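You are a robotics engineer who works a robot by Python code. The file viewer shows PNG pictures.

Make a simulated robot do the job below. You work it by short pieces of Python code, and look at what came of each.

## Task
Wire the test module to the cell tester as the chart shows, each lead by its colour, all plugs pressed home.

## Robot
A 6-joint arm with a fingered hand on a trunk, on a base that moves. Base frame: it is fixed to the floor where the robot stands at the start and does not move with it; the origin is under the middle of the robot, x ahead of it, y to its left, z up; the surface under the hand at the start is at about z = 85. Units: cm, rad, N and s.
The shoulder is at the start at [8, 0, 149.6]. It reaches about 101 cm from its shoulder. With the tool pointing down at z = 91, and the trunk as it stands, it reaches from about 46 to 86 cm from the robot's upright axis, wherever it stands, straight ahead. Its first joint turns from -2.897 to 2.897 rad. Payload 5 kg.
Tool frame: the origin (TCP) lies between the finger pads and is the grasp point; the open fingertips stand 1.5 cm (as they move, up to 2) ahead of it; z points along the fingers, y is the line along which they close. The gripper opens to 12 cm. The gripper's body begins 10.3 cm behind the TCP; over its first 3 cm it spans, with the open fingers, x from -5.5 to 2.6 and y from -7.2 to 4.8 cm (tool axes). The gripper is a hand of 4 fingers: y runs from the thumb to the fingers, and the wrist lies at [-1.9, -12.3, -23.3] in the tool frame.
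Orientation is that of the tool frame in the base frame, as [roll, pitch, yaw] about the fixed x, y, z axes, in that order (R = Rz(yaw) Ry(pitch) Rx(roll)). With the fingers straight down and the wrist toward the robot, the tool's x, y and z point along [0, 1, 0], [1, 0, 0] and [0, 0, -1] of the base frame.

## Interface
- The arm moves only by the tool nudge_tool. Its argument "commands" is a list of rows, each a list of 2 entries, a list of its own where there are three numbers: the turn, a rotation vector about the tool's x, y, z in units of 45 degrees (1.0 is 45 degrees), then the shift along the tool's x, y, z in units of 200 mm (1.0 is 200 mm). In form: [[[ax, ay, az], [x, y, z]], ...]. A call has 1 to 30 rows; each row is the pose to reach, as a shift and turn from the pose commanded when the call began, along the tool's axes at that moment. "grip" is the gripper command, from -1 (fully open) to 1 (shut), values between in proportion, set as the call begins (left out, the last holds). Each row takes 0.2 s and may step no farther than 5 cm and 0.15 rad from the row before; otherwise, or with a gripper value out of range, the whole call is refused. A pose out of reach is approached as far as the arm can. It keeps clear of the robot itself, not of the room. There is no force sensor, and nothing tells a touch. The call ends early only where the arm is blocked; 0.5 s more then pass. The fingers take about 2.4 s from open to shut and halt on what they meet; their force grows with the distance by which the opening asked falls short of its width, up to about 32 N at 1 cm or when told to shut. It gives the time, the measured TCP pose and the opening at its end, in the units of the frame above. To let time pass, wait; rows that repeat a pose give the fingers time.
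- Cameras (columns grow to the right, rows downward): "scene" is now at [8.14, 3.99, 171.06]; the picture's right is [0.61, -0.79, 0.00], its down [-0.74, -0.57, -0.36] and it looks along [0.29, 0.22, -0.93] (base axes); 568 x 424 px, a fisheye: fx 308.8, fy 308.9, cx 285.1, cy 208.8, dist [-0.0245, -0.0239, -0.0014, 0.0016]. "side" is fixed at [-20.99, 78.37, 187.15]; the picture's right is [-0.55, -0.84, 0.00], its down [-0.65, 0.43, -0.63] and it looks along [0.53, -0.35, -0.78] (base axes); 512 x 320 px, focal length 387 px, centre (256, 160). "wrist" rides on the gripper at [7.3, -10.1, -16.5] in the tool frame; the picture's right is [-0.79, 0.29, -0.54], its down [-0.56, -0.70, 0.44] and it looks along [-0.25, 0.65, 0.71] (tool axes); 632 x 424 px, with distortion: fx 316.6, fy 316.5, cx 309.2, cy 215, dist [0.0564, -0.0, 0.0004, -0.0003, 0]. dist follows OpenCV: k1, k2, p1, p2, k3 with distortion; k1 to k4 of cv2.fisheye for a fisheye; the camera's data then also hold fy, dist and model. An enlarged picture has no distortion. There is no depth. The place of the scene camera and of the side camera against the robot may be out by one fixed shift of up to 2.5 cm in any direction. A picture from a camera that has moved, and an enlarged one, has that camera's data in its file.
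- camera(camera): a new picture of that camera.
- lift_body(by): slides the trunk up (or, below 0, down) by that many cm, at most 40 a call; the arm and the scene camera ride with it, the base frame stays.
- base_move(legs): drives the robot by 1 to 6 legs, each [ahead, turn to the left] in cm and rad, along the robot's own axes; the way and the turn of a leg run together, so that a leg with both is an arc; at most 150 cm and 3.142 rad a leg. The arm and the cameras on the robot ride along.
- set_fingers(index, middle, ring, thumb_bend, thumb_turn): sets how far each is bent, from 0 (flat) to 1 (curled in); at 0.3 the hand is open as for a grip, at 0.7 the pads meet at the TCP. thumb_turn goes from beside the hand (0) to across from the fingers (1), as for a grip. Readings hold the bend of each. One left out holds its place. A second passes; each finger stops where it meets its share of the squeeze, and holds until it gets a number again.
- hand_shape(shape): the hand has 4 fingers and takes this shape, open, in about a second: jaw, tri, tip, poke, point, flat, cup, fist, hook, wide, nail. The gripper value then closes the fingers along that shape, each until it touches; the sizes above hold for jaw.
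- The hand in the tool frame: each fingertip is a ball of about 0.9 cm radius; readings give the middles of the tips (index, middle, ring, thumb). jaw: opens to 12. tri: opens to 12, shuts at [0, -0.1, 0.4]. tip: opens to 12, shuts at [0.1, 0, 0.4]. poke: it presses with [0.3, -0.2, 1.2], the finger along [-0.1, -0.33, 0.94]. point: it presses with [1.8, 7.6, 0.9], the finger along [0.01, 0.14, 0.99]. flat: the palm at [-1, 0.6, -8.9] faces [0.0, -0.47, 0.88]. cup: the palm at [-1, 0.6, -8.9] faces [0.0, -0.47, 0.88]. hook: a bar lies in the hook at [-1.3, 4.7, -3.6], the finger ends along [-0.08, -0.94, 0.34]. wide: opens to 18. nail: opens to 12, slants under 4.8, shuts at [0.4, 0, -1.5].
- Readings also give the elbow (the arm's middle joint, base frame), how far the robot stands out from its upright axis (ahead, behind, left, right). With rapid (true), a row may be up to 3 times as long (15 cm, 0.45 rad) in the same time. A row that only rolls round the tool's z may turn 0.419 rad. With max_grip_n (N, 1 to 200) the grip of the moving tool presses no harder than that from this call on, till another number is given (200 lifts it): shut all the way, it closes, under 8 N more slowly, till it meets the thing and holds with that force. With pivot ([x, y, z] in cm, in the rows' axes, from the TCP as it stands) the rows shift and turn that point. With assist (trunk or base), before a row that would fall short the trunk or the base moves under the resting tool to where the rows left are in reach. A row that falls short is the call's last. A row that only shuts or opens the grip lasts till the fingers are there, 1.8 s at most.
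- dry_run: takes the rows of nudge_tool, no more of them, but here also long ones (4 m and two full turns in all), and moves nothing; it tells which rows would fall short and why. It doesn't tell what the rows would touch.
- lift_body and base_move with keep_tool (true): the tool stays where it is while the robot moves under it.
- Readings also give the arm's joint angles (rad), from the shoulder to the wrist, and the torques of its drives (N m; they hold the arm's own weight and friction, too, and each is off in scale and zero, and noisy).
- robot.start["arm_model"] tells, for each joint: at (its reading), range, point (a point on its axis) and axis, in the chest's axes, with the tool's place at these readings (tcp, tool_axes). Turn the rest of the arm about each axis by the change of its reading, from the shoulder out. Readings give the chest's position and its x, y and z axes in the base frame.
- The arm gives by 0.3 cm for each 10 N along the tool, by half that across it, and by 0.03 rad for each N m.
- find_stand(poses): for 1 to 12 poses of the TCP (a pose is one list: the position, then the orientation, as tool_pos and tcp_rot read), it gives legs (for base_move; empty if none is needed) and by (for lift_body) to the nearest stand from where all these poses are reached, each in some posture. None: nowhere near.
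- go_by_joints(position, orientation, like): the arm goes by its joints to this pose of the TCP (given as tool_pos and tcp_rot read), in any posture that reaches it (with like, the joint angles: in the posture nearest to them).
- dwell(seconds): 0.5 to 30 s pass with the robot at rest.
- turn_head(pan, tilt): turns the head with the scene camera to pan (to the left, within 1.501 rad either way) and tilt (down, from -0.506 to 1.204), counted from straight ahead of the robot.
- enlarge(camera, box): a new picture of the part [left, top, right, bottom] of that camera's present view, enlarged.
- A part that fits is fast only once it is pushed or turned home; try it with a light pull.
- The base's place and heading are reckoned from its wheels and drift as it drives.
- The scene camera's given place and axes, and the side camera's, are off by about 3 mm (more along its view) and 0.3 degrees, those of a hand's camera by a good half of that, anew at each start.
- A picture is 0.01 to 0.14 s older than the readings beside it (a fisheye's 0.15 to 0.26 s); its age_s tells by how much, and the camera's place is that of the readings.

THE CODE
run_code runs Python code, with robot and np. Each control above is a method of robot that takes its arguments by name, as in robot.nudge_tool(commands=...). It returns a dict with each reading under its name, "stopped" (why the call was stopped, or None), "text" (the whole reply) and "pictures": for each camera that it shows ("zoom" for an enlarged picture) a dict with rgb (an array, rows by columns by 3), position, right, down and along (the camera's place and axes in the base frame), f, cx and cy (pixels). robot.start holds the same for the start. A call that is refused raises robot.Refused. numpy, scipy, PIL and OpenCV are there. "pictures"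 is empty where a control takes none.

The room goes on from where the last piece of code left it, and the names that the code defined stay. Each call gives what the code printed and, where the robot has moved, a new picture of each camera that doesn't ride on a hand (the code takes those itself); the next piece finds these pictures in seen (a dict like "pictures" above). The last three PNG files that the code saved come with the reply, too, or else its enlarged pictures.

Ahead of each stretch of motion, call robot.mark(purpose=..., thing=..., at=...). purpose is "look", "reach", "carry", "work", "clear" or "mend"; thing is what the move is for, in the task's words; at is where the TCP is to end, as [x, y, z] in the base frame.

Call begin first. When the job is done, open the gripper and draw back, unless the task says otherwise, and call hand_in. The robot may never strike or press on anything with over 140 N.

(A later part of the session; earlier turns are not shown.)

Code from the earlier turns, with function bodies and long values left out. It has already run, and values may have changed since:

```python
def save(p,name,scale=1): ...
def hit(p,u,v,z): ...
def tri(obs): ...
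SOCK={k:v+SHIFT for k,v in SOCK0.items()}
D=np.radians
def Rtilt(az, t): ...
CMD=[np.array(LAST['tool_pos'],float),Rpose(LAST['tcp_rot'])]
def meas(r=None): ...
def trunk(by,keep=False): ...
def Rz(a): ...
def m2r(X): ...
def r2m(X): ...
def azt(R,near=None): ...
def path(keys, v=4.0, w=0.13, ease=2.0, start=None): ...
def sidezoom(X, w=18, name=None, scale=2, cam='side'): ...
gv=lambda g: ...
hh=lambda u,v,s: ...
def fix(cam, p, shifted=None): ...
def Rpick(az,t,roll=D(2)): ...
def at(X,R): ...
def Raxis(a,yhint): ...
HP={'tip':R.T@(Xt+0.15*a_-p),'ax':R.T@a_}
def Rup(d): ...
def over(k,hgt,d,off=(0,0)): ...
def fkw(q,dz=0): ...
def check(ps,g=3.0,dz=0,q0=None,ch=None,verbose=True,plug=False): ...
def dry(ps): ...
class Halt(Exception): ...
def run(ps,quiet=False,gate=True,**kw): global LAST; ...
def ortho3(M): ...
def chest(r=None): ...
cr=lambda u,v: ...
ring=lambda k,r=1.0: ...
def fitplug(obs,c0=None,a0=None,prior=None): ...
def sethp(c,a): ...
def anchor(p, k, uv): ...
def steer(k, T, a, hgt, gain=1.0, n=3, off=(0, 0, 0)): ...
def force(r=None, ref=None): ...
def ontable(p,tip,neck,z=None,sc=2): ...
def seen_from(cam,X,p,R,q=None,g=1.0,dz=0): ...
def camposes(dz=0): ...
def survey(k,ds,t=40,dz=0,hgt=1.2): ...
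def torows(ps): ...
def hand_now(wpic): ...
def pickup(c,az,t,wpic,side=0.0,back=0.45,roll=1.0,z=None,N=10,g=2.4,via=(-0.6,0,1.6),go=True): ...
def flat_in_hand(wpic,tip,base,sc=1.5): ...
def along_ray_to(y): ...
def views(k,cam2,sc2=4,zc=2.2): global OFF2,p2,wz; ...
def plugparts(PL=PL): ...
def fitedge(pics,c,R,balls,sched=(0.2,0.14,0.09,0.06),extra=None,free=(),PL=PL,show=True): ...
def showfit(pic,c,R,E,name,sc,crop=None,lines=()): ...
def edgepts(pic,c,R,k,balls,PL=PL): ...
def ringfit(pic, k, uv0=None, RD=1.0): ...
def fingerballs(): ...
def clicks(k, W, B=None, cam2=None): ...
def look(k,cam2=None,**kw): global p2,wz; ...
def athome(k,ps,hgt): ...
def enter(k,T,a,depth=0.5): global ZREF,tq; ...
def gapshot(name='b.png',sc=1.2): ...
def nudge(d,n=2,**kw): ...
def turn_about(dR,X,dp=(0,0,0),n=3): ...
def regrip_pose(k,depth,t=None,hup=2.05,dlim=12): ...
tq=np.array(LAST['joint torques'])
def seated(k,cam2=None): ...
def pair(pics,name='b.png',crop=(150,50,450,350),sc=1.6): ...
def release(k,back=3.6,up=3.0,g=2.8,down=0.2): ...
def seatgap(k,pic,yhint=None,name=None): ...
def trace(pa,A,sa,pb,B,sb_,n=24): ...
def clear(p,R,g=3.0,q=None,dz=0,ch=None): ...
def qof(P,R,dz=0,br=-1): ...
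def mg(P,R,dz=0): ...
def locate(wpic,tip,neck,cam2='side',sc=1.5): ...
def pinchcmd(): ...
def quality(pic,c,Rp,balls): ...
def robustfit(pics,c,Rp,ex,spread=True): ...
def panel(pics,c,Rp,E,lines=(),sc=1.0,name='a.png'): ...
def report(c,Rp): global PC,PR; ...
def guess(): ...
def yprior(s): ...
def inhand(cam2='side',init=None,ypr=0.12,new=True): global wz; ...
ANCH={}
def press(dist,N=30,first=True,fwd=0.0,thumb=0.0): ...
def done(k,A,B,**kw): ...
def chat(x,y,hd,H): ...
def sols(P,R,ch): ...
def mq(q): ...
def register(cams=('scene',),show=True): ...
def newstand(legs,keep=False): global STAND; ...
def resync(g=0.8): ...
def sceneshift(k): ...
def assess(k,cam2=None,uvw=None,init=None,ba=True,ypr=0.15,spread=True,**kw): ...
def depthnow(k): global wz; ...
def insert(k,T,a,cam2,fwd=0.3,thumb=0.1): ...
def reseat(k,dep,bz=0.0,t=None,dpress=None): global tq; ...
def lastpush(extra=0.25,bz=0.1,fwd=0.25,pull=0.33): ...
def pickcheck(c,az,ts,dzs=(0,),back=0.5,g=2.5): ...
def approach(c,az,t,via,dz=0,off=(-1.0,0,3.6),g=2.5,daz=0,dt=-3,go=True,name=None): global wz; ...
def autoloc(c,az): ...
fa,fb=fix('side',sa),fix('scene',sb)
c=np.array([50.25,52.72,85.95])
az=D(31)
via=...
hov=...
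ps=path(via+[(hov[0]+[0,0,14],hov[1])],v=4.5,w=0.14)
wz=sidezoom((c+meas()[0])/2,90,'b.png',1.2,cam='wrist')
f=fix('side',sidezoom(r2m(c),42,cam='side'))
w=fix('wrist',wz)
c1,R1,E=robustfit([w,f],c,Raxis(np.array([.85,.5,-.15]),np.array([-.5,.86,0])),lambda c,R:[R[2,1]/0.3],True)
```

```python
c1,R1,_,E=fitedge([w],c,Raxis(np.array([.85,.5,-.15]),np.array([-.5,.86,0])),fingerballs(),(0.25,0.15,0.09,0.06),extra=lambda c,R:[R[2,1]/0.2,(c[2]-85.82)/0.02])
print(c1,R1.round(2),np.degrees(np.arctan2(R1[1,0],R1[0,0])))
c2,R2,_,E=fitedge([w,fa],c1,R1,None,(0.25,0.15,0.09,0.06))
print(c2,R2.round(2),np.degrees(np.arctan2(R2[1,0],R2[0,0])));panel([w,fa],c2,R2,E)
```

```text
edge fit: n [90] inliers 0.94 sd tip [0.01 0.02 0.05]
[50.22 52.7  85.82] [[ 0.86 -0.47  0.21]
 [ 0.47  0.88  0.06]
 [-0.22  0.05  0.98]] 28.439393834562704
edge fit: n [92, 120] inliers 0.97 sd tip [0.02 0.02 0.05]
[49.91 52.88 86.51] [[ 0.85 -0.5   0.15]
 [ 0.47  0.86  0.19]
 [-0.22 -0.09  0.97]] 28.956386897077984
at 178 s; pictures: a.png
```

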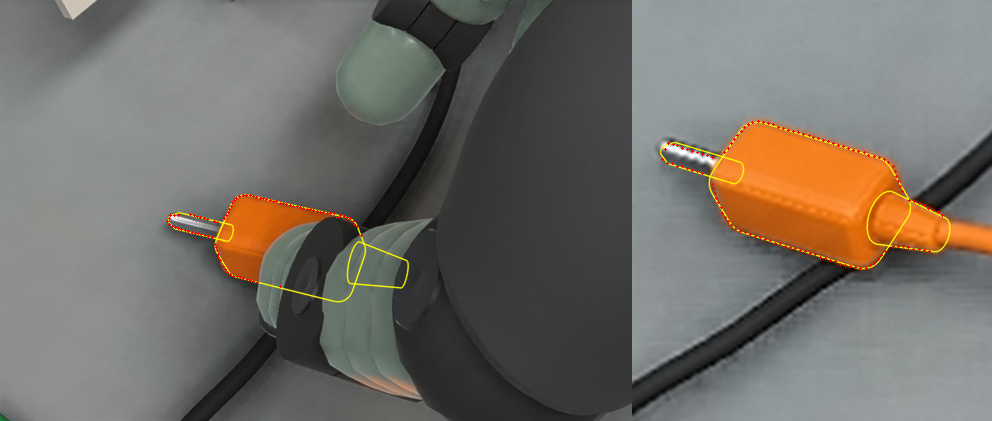

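```python
c=np.array([50.22,52.70,85.82]);az=D(28.7)
pickup(c,az,D(28),wz,back=0.55,roll=1.0,z=86.25,N=8,g=2.5)
t=D(38);HP['ax']=np.array([np.cos(t),0,np.sin(t)]);HP['tip']=np.array([0.15,-0.05,0.42])+0.4*np.array([-np.sin(t),0,np.cos(t)])+3.3*HP['ax'];HP.pop('y',None)
inhand(None)
```

```text
5 rows; margin (0.4, 3.0, 4.0) elbow x 27.6 max dq 0.10 q end [-0.96  1.03  0.    0.43 -0.81 -1.43  2.3 ] {'module': (1.7, 'ring2', 2), 'chart': (5.0, 'index0', 4), 'table': (0.4, 'index0', 4), 'plugs': (3.7, 'ring2/T1', 0), 'cord': (4.7, 'middle2/purple', 0)}
t 178.9 pos [49.55, 52.32, 86.63] err [-0.04 -0.06  0.1 ] rot err [0.004, 0.003, -0.001] gap 2.37 tips [0.12, 2.16, 0.44] [0.01, -2.31, 0.31]
tips [[50.86, 50.57, 86.33], [48.58, 54.42, 86.33]] aim [49.74 52.44 86.25]
t 180.4 pos [49.55, 52.3, 86.61] err [-0.04 -0.08  0.08] rot err [0.004, 0.003, -0.001] gap 0.76 tips [0.16, 1.33, 0.55] [-0.01, -1.52, 0.37]
edge fit: n [86] inliers 1.00 sd tip [0.03 0.03 0.07]
centre [50.2  52.83 85.83] elev -5.2
t_eff 33.1 skew -5.1 pinch in plug [-0.58  0.01 -0.36] tip [ 2.7  -0.42  2.6 ]
at 180 s; pictures: scene, side, a.png
```

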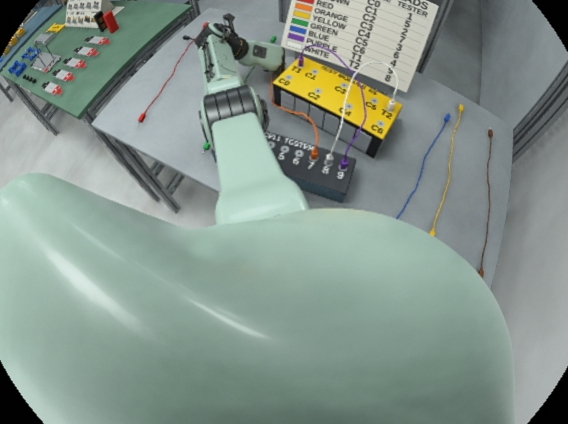

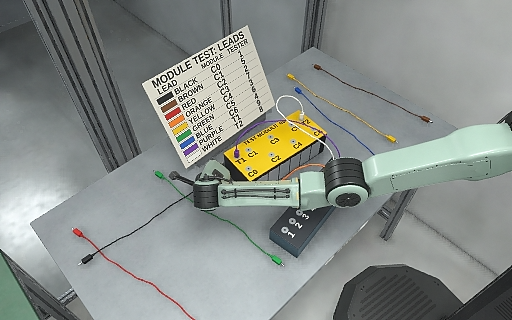

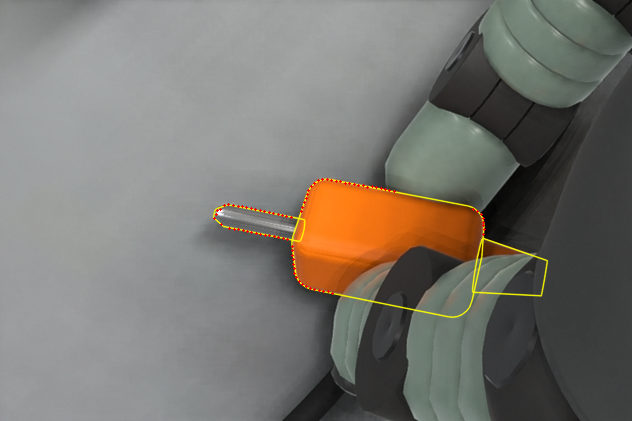

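```python
print('plug y in tool',(meas()[1].T@PR[:,1]).round(2))
P0=pinchcmd();dd=D(-40);fw=np.array([np.cos(dd),np.sin(dd),0])
end=over('C3',1.4,dd);Re=end[1]
keys=[at(P0+[-0.8,-0.2,4.5],Rpick(az,D(28),D(1))),at([43,49.5,99],Rtilt(D(55),D(15))),at([38.5,42,104],Rtilt(D(105),D(-25))),(end[0]-8*fw+[0,0,2.0],Re),(end[0]-2.5*fw+[0,0,0.5],Re),end]
ps=path(keys,v=3.5,w=0.13);m,q=check(ps,1.0,plug=True);print(dry(ps),np.degrees(azt(Re)))
```

```text
plug y in tool [0.07 1.   0.06]
26 rows; margin (0.03, 5.0, 12.0) elbow x 18.2 max dq 0.22 q end [-0.71  0.29  0.    2.   -0.63 -1.27 -0.62] {'module': (1.9, 'ring2', 0), 'chart': (5.2, 'index0', 0), 'table': (1.2, 'index0', 0), 'plugs': (3.9, 'ring2/T1', 0), 'cord': (-1.0, 'middle2/purple', 25), 'pin': (0.8, 'table', 0)}
True [140.   -56.98]
at 180 s; pictures: scene, side
```

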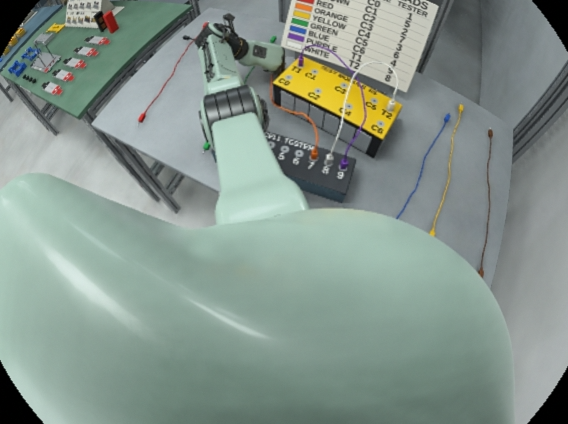

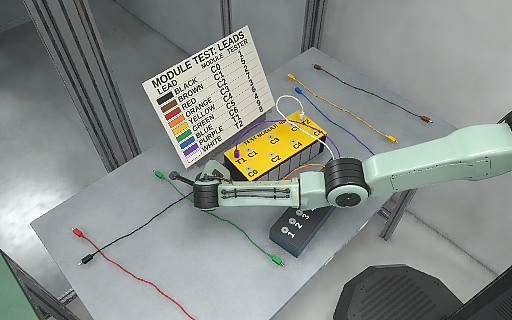

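```python
keys=[at(P0+[-0.8,-0.2,4.5],Rpick(az,D(28),D(1))),at([43.5,49.5,98],Rtilt(D(62),D(18))),at([39,42,103],Rtilt(D(118),D(-20))),(end[0]-8*fw+[0,0,2.0],Re),(end[0]-2.5*fw+[0,0,0.5],Re),end]
ps=path(keys,v=3.5,w=0.13);m,q=check(ps,1.0,plug=True)
if m>0.06:
    robot.mark(purpose='carry',thing='orange plug to module socket C3',at=end[0].tolist())
    run(ps,max_grip_n=14,grip=1);resync()
    T,a=look('C3','scene')
    sidezoom([44,28,99],55,'b.png',1.2,'side')
```

```text
26 rows; margin (0.11, 5.0, 14.0) elbow x 18.2 max dq 0.24 q end [-0.71  0.29  0.    2.   -0.63 -1.27 -0.62] {'module': (1.9, 'ring2', 0), 'chart': (5.2, 'index0', 0), 'table': (1.2, 'index0', 0), 'plugs': (3.3, 'ring1/T1', 4), 'cord': (-1.0, 'middle2/purple', 25), 'pin': (0.8, 'table', 0)}
t 186.3 pos [47.8, 27.06, 99.72] err [-0.15  0.05  0.08] rot err [0.002, -0.0, 0.002] gap 0.46 tips [0.21, 1.22, 0.49] [-0.01, -1.52, 0.37]
anchor wrist [0.01 0.   0.04] score 30 | scene [0.24 0.02 0.  ] from 4 rings
edge fit: n [79, 35] inliers 0.93 sd tip [0.09 0.02 0.01]
t_eff 32.0 skew -5.8 pinch in plug [-0.65 -0.08 -0.38] tip [ 2.82 -0.4   2.57]
tip - socket [-0.2   0.13  1.4 ] tilt deg [-1.3  0.4]
at 186 s; pictures: scene, side, a.png, b.png
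```

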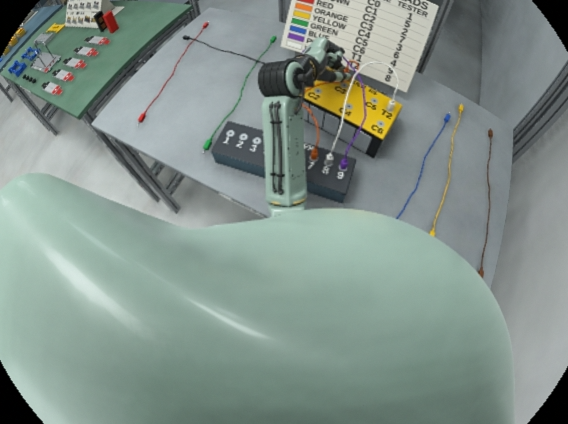

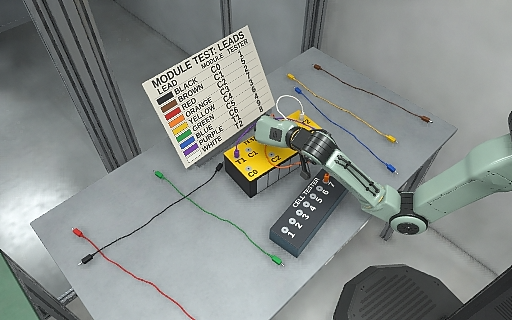

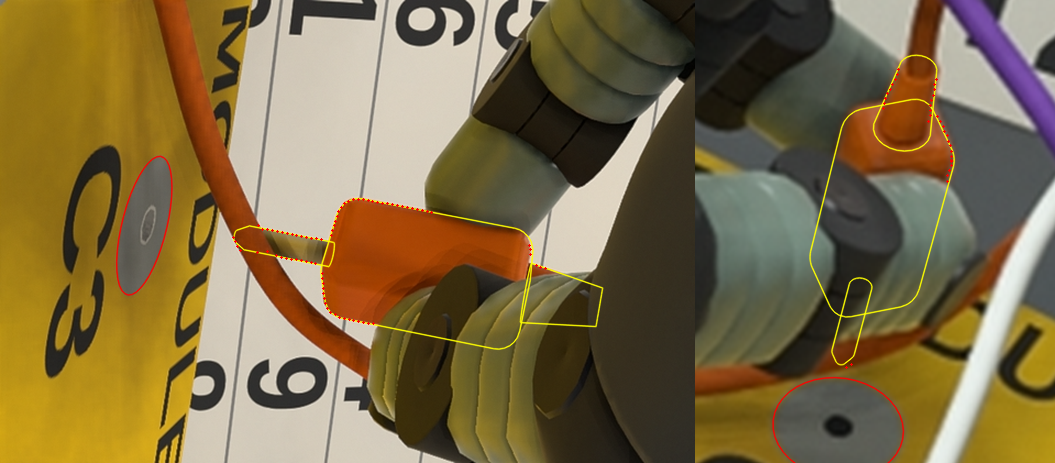

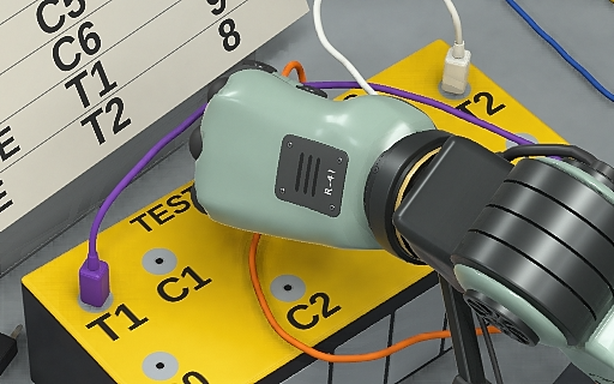

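```python
wa=sidezoom(m2r(SOCK['C3']+[0,0,3]),130,'a.png',1.5,cam='wrist')
sb=sidezoom(m2r(SOCK['C3']+[-2,0,3]),55,'b.png',1.6,cam='scene')
```

```text
at 186 s; pictures: a.png, b.png
```

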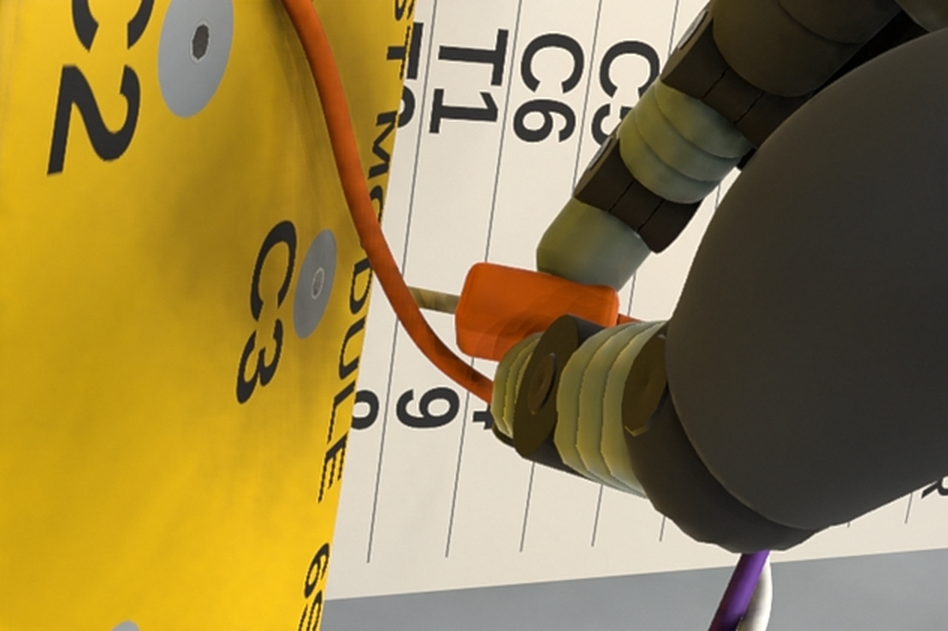

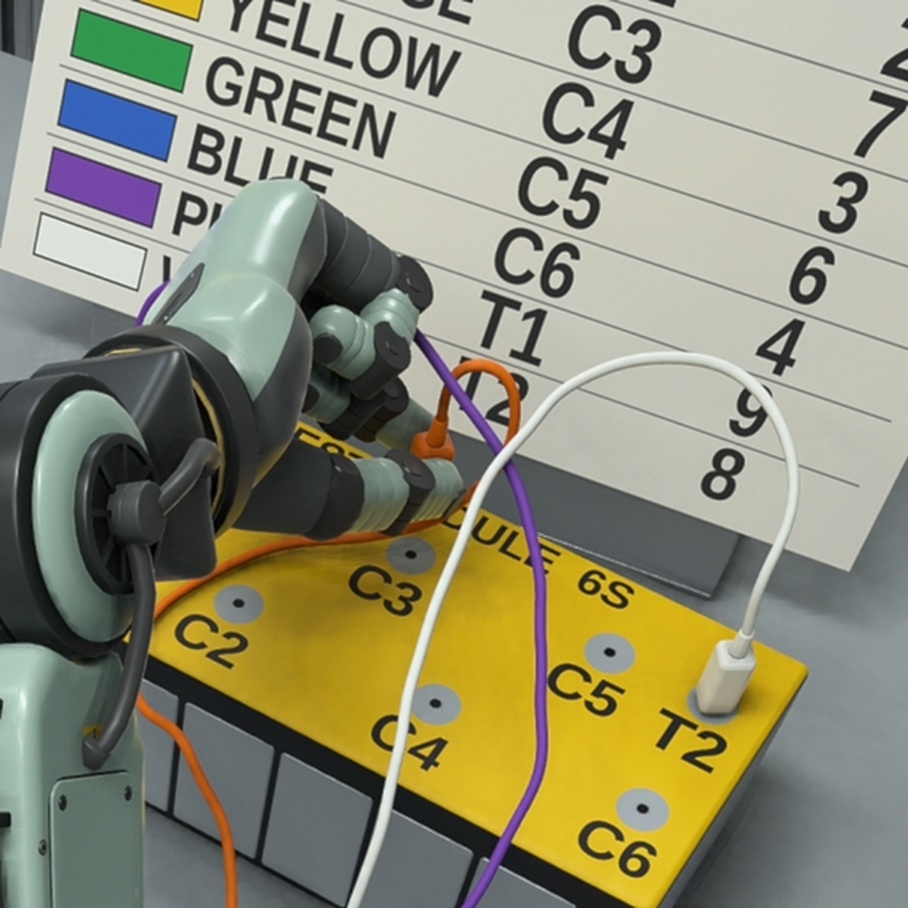

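```python
wf=fix('wrist',wa);sf=fix('scene',sb);sf['position']=sf['position']+ANCH['scene'];wf['position']=wf['position']+ANCH['wrist']
Aw=[(298,5),(322,60),(340,130),(358,200),(380,260),(405,305),(432,348),(462,375),(490,392)]
As=[(160,612),(205,577),(260,552),(310,540),(360,538),(405,530),(440,517),(468,497),(500,455),(515,410)]
from scipy.interpolate import PchipInterpolator
def dens(P,m=300):
    P=np.array(P,float);u=np.r_[0,np.cumsum(np.linalg.norm(np.diff(P,axis=0),axis=1))];return PchipInterpolator(u,P,axis=0)(np.linspace(0,u[-1],m))
for uv in Aw:
    best=min(((tri([(wf,*hh(*uv,1.5)),(sf,*hh(*x,1.6))]),x) for x in dens(As,200)),key=lambda z:z[0][1].sum())
    print(uv,(best[0][0]-m2r(SOCK['C3'])).round(2),best[0][1].round(2),best[1].round())
print(T-m2r(SOCK['C3']), wf['position']-m2r(SOCK['C3']))
```

```text
(298, 5) [-4.08  4.76  0.36] [0. 0.] [257. 553.]
(322, 60) [-3.11  4.02  0.52] [0. 0.] [286. 544.]
(340, 130) [12.46  2.21 -4.33] [0. 0.] [508. 436.]
(358, 200) [-1.67  1.82  1.04] [0.01 0.01] [354. 538.]
(380, 260) [-1.12  0.81  1.44] [0. 0.] [384. 535.]
(405, 305) [-0.97  0.11  1.97] [0. 0.] [404. 530.]
(432, 348) [-0.59 -0.6   2.48] [0. 0.] [427. 523.]
(462, 375) [-2.29 -0.55  3.42] [0. 0.] [406. 530.]
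(490, 392) [-3.59 -0.4   4.14] [0. 0.] [387. 534.]
[-0.2   0.13  1.4 ] [-20.75   3.87   7.06]
at 186 s; pictures: none, as the robot has not moved
```

```python
run(steer('C3',T,a,0.3,n=3))
T,a=look('C3','scene',spread=False)
wa=sidezoom(m2r(SOCK['C3']+[0,0,2]),70,'b.png',1.2,cam='wrist')
sb=sidezoom(m2r(SOCK['C3']+[0,0,2]),48,'c.png',1.6,cam='scene')
```

```text
t 187.3 pos [48.01, 26.95, 98.59] err [ 0.07  0.01 -0.  ] rot err [0.002, 0.004, -0.001] gap 0.46 tips [0.21, 1.22, 0.49] [-0.01, -1.52, 0.37]
anchor wrist [0.02 0.06 0.05] score 18 | scene [0.25 0.01 0.  ] from 3 rings
edge fit: n [78, 35] inliers 0.99 sd tip [0.05 0.01 0.01]
t_eff 32.6 skew -5.2 pinch in plug [-0.7  -0.03 -0.46] tip [ 2.79 -0.42  2.7 ]
tip - socket [ 0.16 -0.09  0.24] tilt deg [0.6 0.1]
at 187 s; pictures: scene, side, a.png, b.png, c.png
```

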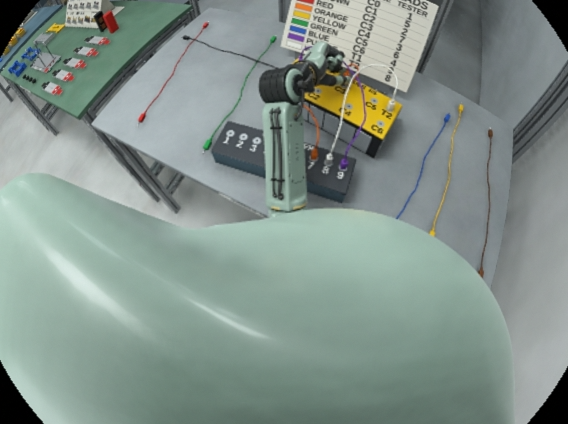

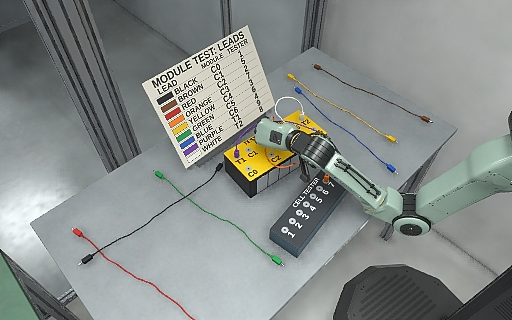

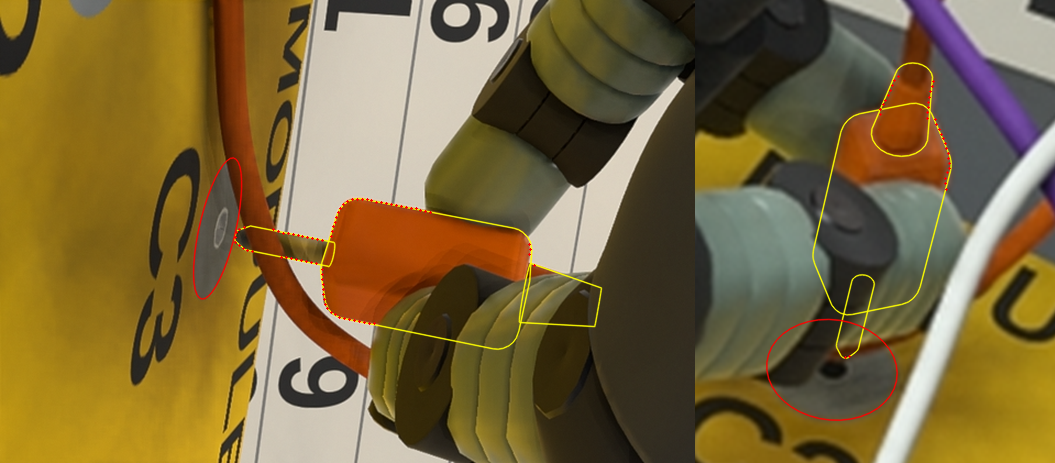

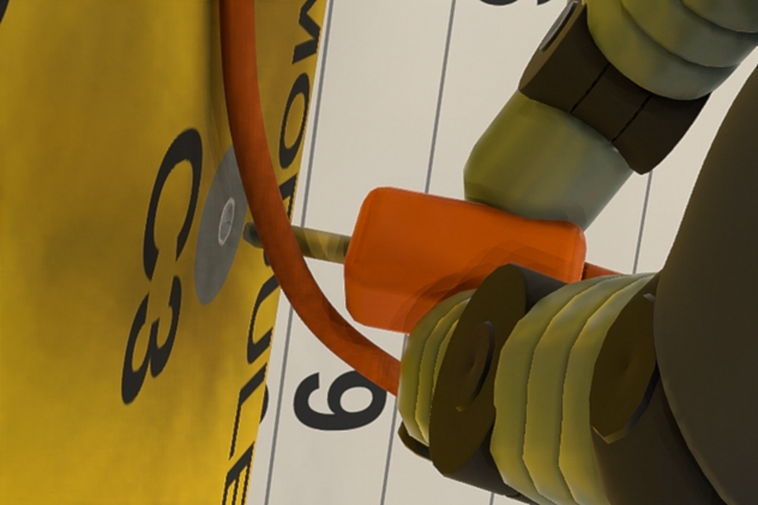

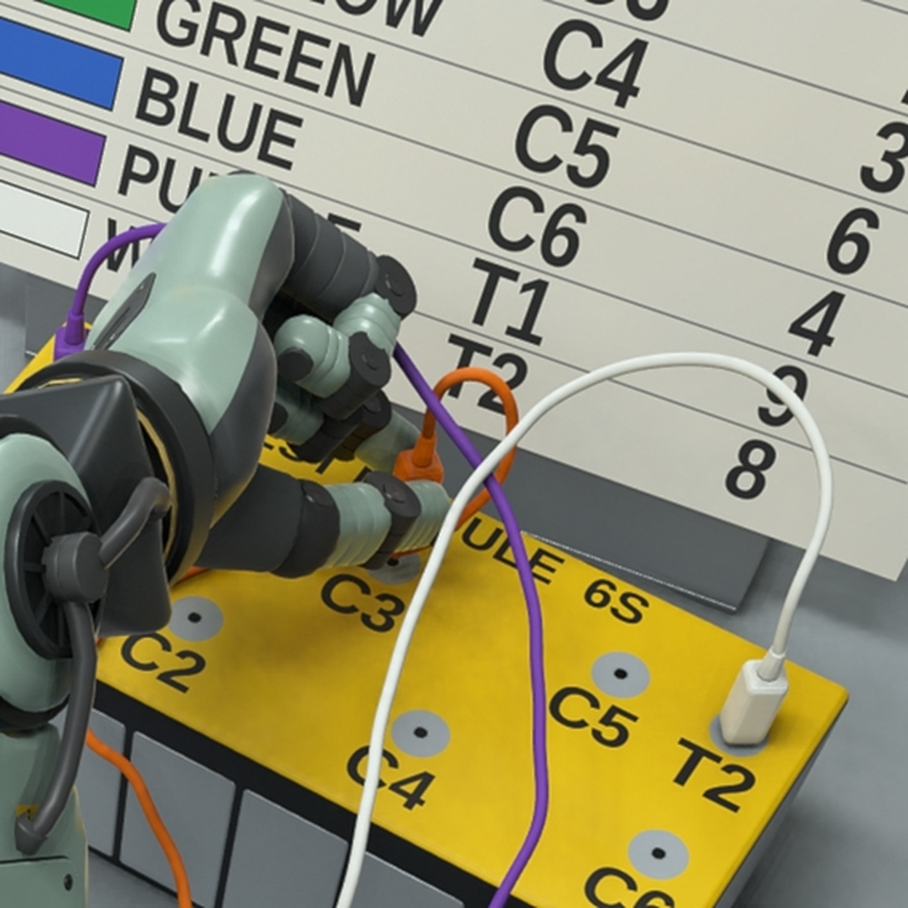

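```python
wf=fix('wrist',wa);wf['position']=wf['position']+ANCH['wrist'];X=m2r(SOCK['C3'])
for uv in [(237,2),(238,50),(243,100),(252,150),(264,200),(280,245)]:
    print(uv,[(hit(wf,*hh(*uv,1.2),X[2]+z)-X).round(2).tolist() for z in (0.2,0.5,1.0)])
wb=robot.camera(camera='wrist')['pictures']['wrist'];save(wb,'a.png',1.7)
sidezoom([42,30,95],45,'b.png',1.5,'side');
```

```text
(237, 2) [[-1.81, 2.74, 0.2], [-2.87, 2.8, 0.5], [-4.63, 2.89, 1.0]]
(238, 50) [[-1.42, 2.19, 0.2], [-2.5, 2.28, 0.5], [-4.3, 2.42, 1.0]]
(243, 100) [[-0.83, 1.58, 0.2], [-1.94, 1.7, 0.5], [-3.8, 1.9, 1.0]]
(252, 150) [[-0.01, 0.91, 0.2], [-1.17, 1.07, 0.5], [-3.1, 1.33, 1.0]]
(264, 200) [[1.03, 0.17, 0.2], [-0.19, 0.37, 0.5], [-2.22, 0.71, 1.0]]
(280, 245) [[2.36, -0.6, 0.2], [1.06, -0.36, 0.5], [-1.09, 0.05, 1.0]]
at 187 s; pictures: a.png, b.png
```

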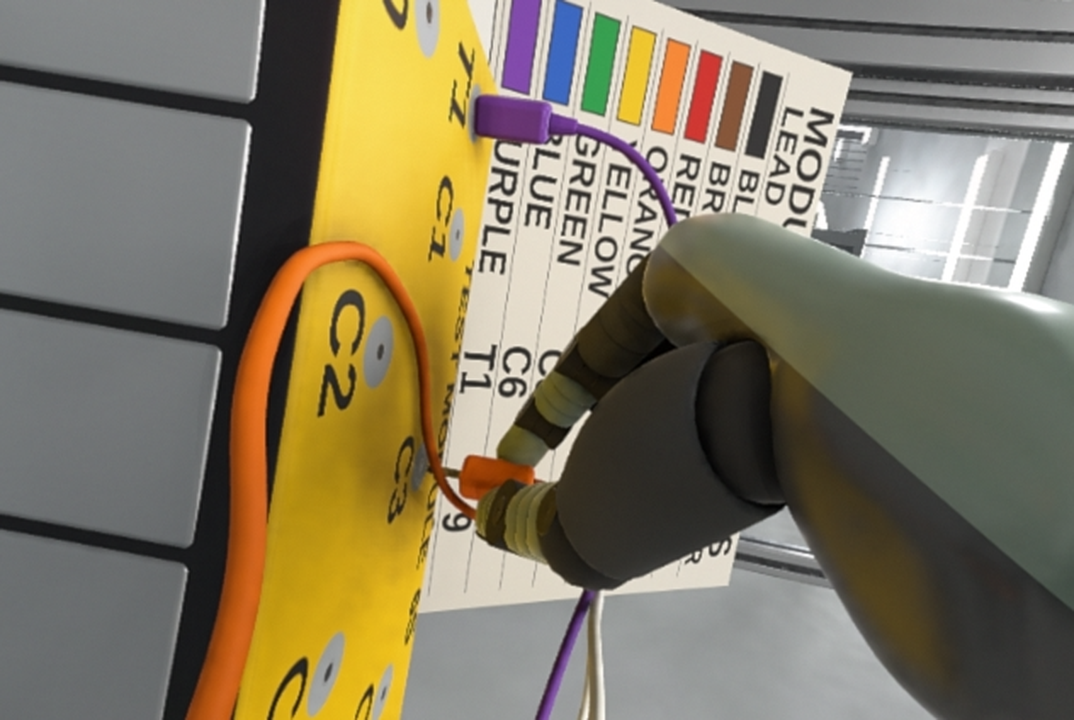

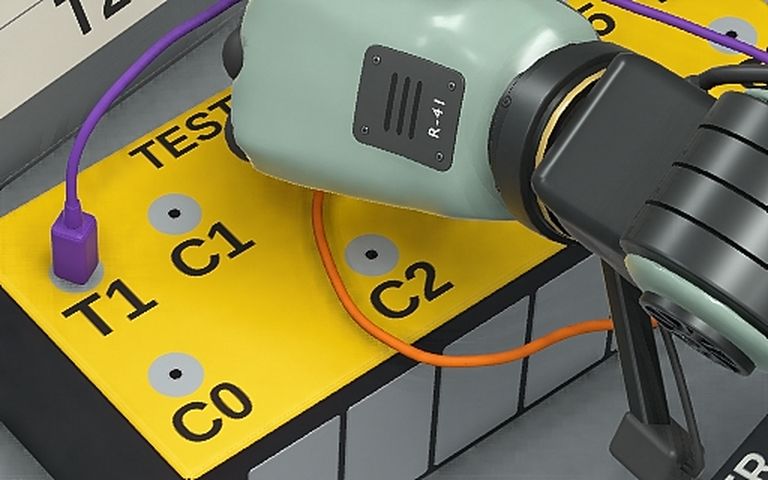

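```python
survey('C3',[-55,-60,-65,-70,-75],t=33,dz=0,hgt=0.3)
X=m2r(SOCK['C3']);Tt=T.copy()
def about(yaw,dp):
    dR=Rz(D(yaw));pm=meas()[0];return (CMD[0]+(Tt-pm)-dR@(Tt-pm)+np.array(dp),dR@CMD[1])
back=X+[0,0,0.3]-Tt
ps=path([about(-12,[-2.6,-2.4,0.05]),about(-26,back)],v=1.5,w=0.08,ease=1.5);check(ps,1.0,plug=True)
```

```text
-55 q [-0.78  0.43  0.    1.78 -0.88 -1.45 -0.44] m 0.56 elbow 22.4 side tip/neck -3.0 -0.9 scene 0.8 1.0 {'plugs': (2.7, 'index2/T1'), 'cord': (-1.6, 'palm0/purple')}
-60 q [-0.8   0.47  0.    1.71 -0.95 -1.5  -0.36] m 0.51 elbow 23.2 side tip/neck -3.7 -0.7 scene 0.8 1.0 {'plugs': (2.5, 'index2/T1'), 'cord': (-2.2, 'palm0/purple')}
-65 q [-0.81  0.51  0.    1.64 -1.01 -1.55 -0.29] m 0.46 elbow 24.1 side tip/neck -3.0 -0.6 scene 0.9 1.0 {'plugs': (2.4, 'palm0/T1'), 'cord': (-2.2, 'palm0/purple')}
-70 q [-0.81  0.55  0.    1.56 -1.05 -1.6  -0.22] m 0.41 elbow 25.0 side tip/neck -2.1 -0.2 scene 0.9 1.0 {'plugs': (2.3, 'palm0/T1'), 'cord': (-1.6, 'palm0/purple')}
-75 q [-0.81  0.6   0.    1.48 -1.1  -1.65 -0.15] m 0.36 elbow 26.0 side tip/neck -1.1 0.3 scene 1.0 1.0 {'plugs': (2.3, 'palm0/T1'), 'cord': (-1.6, 'palm0/purple')}
8 rows; margin (0.52, 5.0, 6.0) elbow x 18.1 max dq 0.10 q end [-0.82  0.47  0.    1.66 -1.08 -1.49 -0.2 ] {'module': (2.9, 'thumb0', 0), 'tester': (5.9, 'arm', 7), 'table': (5.7, 'arm', 5), 'plugs': (3.9, 'index2/T1', 7), 'cord': (-1.1, 'middle2/purple', 5), 'pin': (0.3, 'module', 0)}
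at 187 s; pictures: none, as the robot has not moved
```

```python
ps=path([about(-10,[-3.0,-2.6,0.05]),about(-26,back)],v=1.5,w=0.08,ease=1.5)
robot.mark(purpose='mend',thing='orange cord lying against its pin at C3, sweep it aside',at=ps[-1][0].tolist())
run(ps);resync()
T,a=look('C3','scene',spread=True)
wa=sidezoom(m2r(SOCK['C3']+[0,0,2]),110,'b.png',1.2,cam='wrist')
sb=sidezoom(m2r(SOCK['C3']+[0,0,2]),48,'c.png',1.4,cam='scene')
```

```text
t 189.6 pos [48.28, 27.08, 98.53] err [ 0.2  -0.15 -0.13] rot err [-0.0, 0.002, 0.001] gap 0.45 tips [0.21, 1.22, 0.49] [-0.01, -1.52, 0.37]
anchor wrist [0.06 0.06 0.07] score 25 | scene [ 0.24 -0.    0.  ] from 4 rings
edge fit: n [88, 61] inliers 0.95 sd tip [0.01 0.01 0.01]
t_eff 31.4 skew -6.0 pinch in plug [-0.64 -0.07 -0.35] tip [ 2.85 -0.42  2.51]
tip - socket [0.06 0.   0.22] tilt deg [-0.5  0.4]
at 190 s; pictures: scene, side, a.png, b.png, c.png
```

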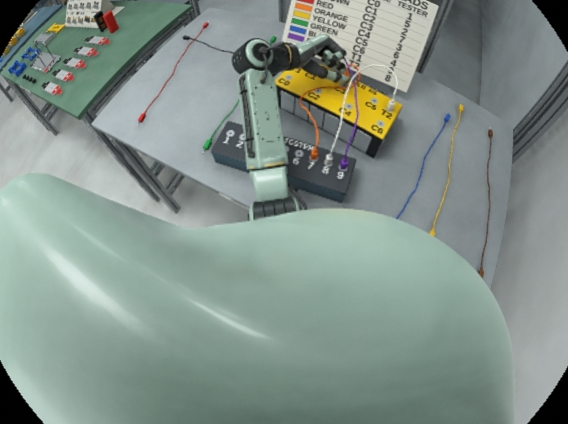

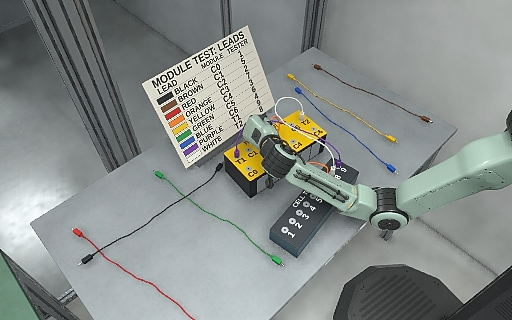

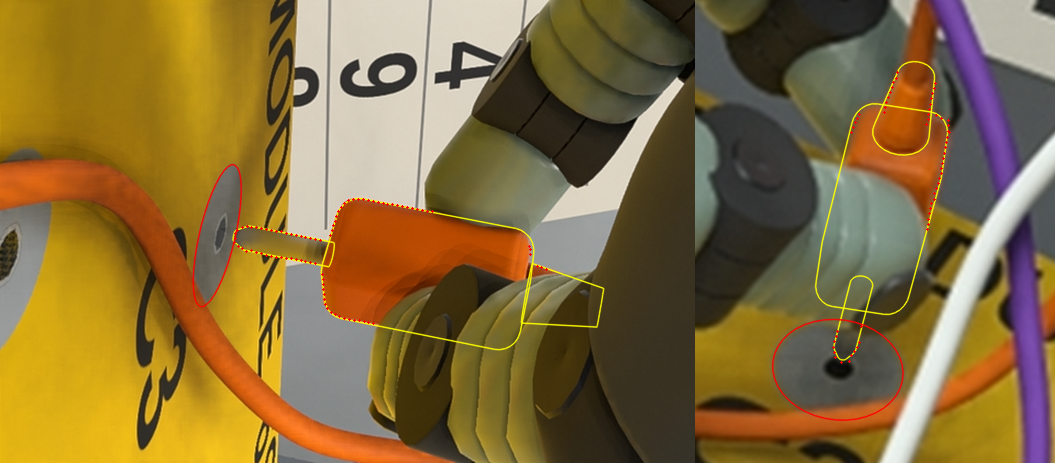

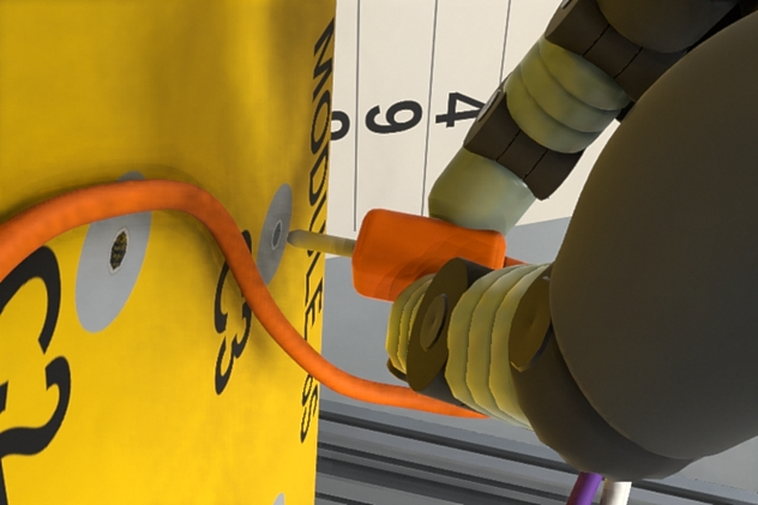

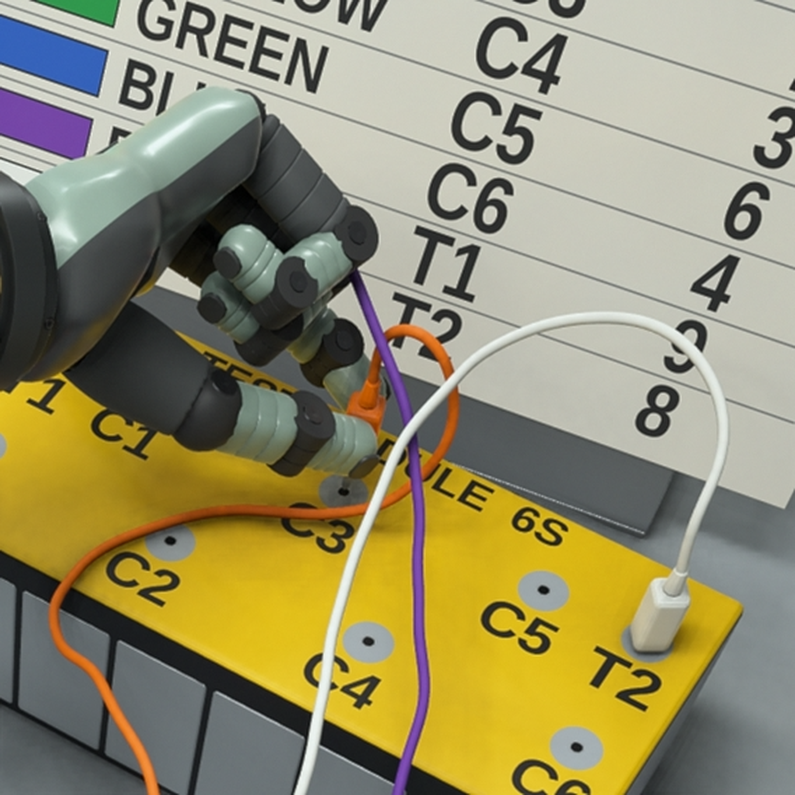

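```python
insert('C3',T,a,'scene',fwd=0.2,thumb=0.25)
```

```text
t 191.0 pos [48.05, 27.18, 97.91] err [-0.11  0.05  0.1 ] rot err [-0.003, 0.001, 0.004] gap 0.45 tips [0.21, 1.22, 0.49] [-0.11, -1.33, 0.37]
force [ 1.21 -0.02  1.67]
anchor wrist [0.13 0.14 0.07] score 25 | scene [ 0.24 -0.01  0.  ] from 4 rings
edge fit: n [79, 59] inliers 0.93 sd tip [0.02 0.01 0.01]
t_eff 33.1 skew -6.3 pinch in plug [-0.67 -0.45 -0.66] tip [ 2.58 -0.08  2.93]
tip - socket [ 0.37 -0.24 -0.35] tilt deg [ 0.2 -1.8]
t 192.8 pos [47.95, 27.1, 96.79] err [-0.08  0.27  0.79] rot err [-0.001, -0.011, 0.005] gap 0.41 tips [0.22, 1.28, 0.6] [-0.21, -1.21, 0.26]
force [ 5.47  2.93 13.08]
depth 1.18 tilt [-5.5  4.1] q 41 ring 10
at 193 s; pictures: scene, side, a.png, b.png
```

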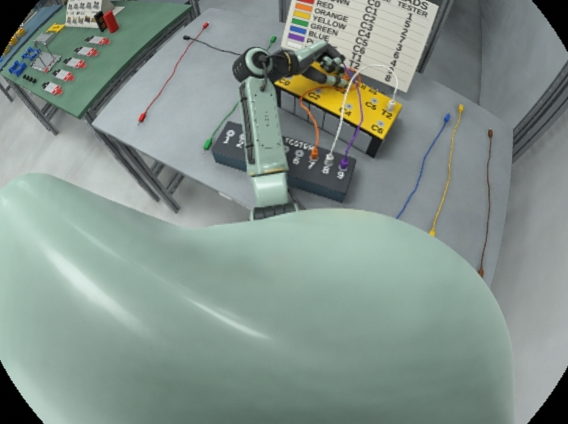

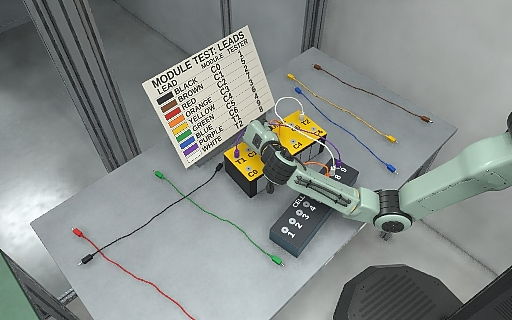

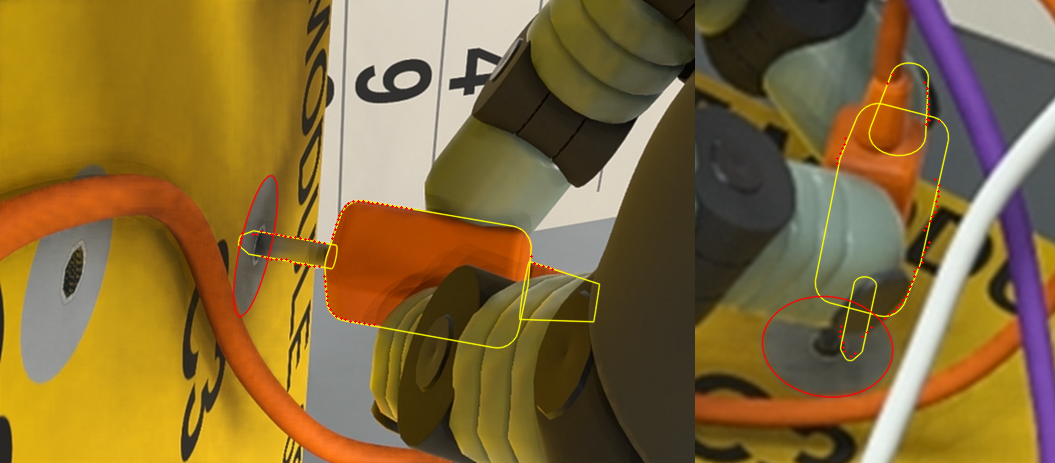

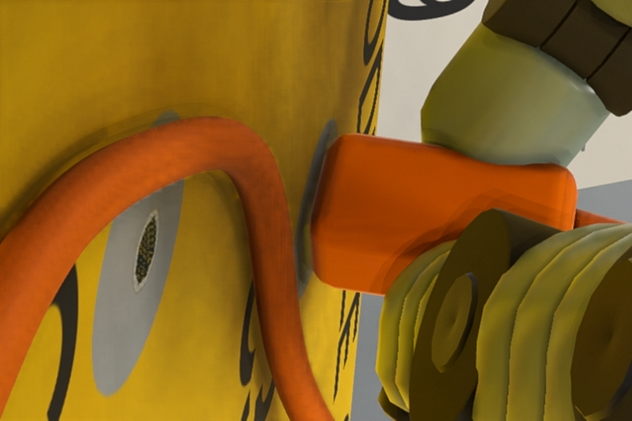

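```python
A,B=lastpush(0.4,bz=0.05,fwd=0.15)
if force(ref=tq)[2]<-0.5: done('C3',A,B,back=4.5,up=1.6)
else: pair([A,B])
```

```text
t 193.4 pos [47.96, 27.07, 96.5] err [-0.07  0.24  0.9 ] rot err [0.001, -0.017, 0.005] gap 0.41 tips [0.27, 1.41, 0.64] [-0.34, -1.07, 0.29]
force [ 5.29  3.83 17.3 ]
t 194.1 pos [48.02, 27.05, 96.73] err [ 0.06  0.08 -0.05] rot err [-0.001, 0.001, 0.004] gap 0.36 tips [0.24, 1.28, 0.6] [-0.2, -1.2, 0.33]
force [ 3.13  2.3  -2.22]
tool rose 0.23
t 195.8 pos [45.8, 30.86, 98.47] err [-0.05 -0.08  0.29] rot err [-0.003, -0.002, -0.006] gap 3.23 tips [0.09, 2.39, 0.38] [-0.03, -2.46, 0.27]
C3 gap 0.025 good pts 73 ring score 23 tilt [-0.1 -0.1]
at 196 s; pictures: scene, side, a.png
```

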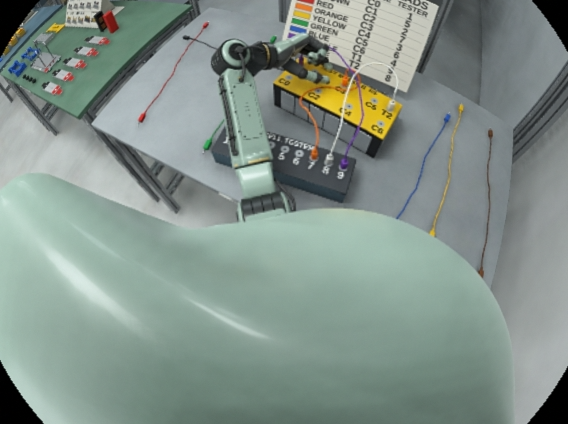

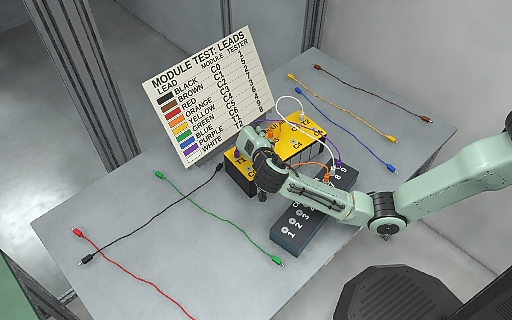

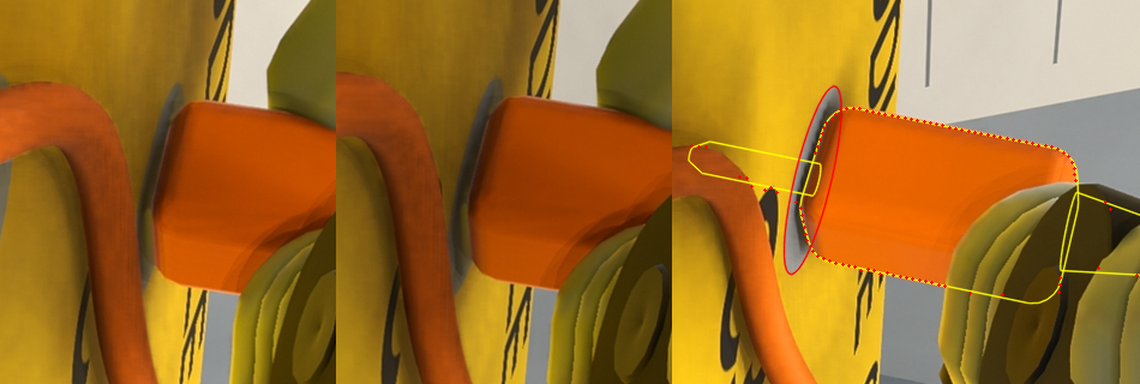

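```python
COL='green'
sb=sidezoom(m2r(SOCK['C3']+[-3,2,4]),60,'a.png',1.5,cam='scene')
sa=sidezoom([16,47,85.5],42,'b.png',1.5,'side')
sidezoom([49,89,85.5],42,'c.png',1.2,'side');
```

```text
at 196 s; pictures: a.png, b.png, c.png
```

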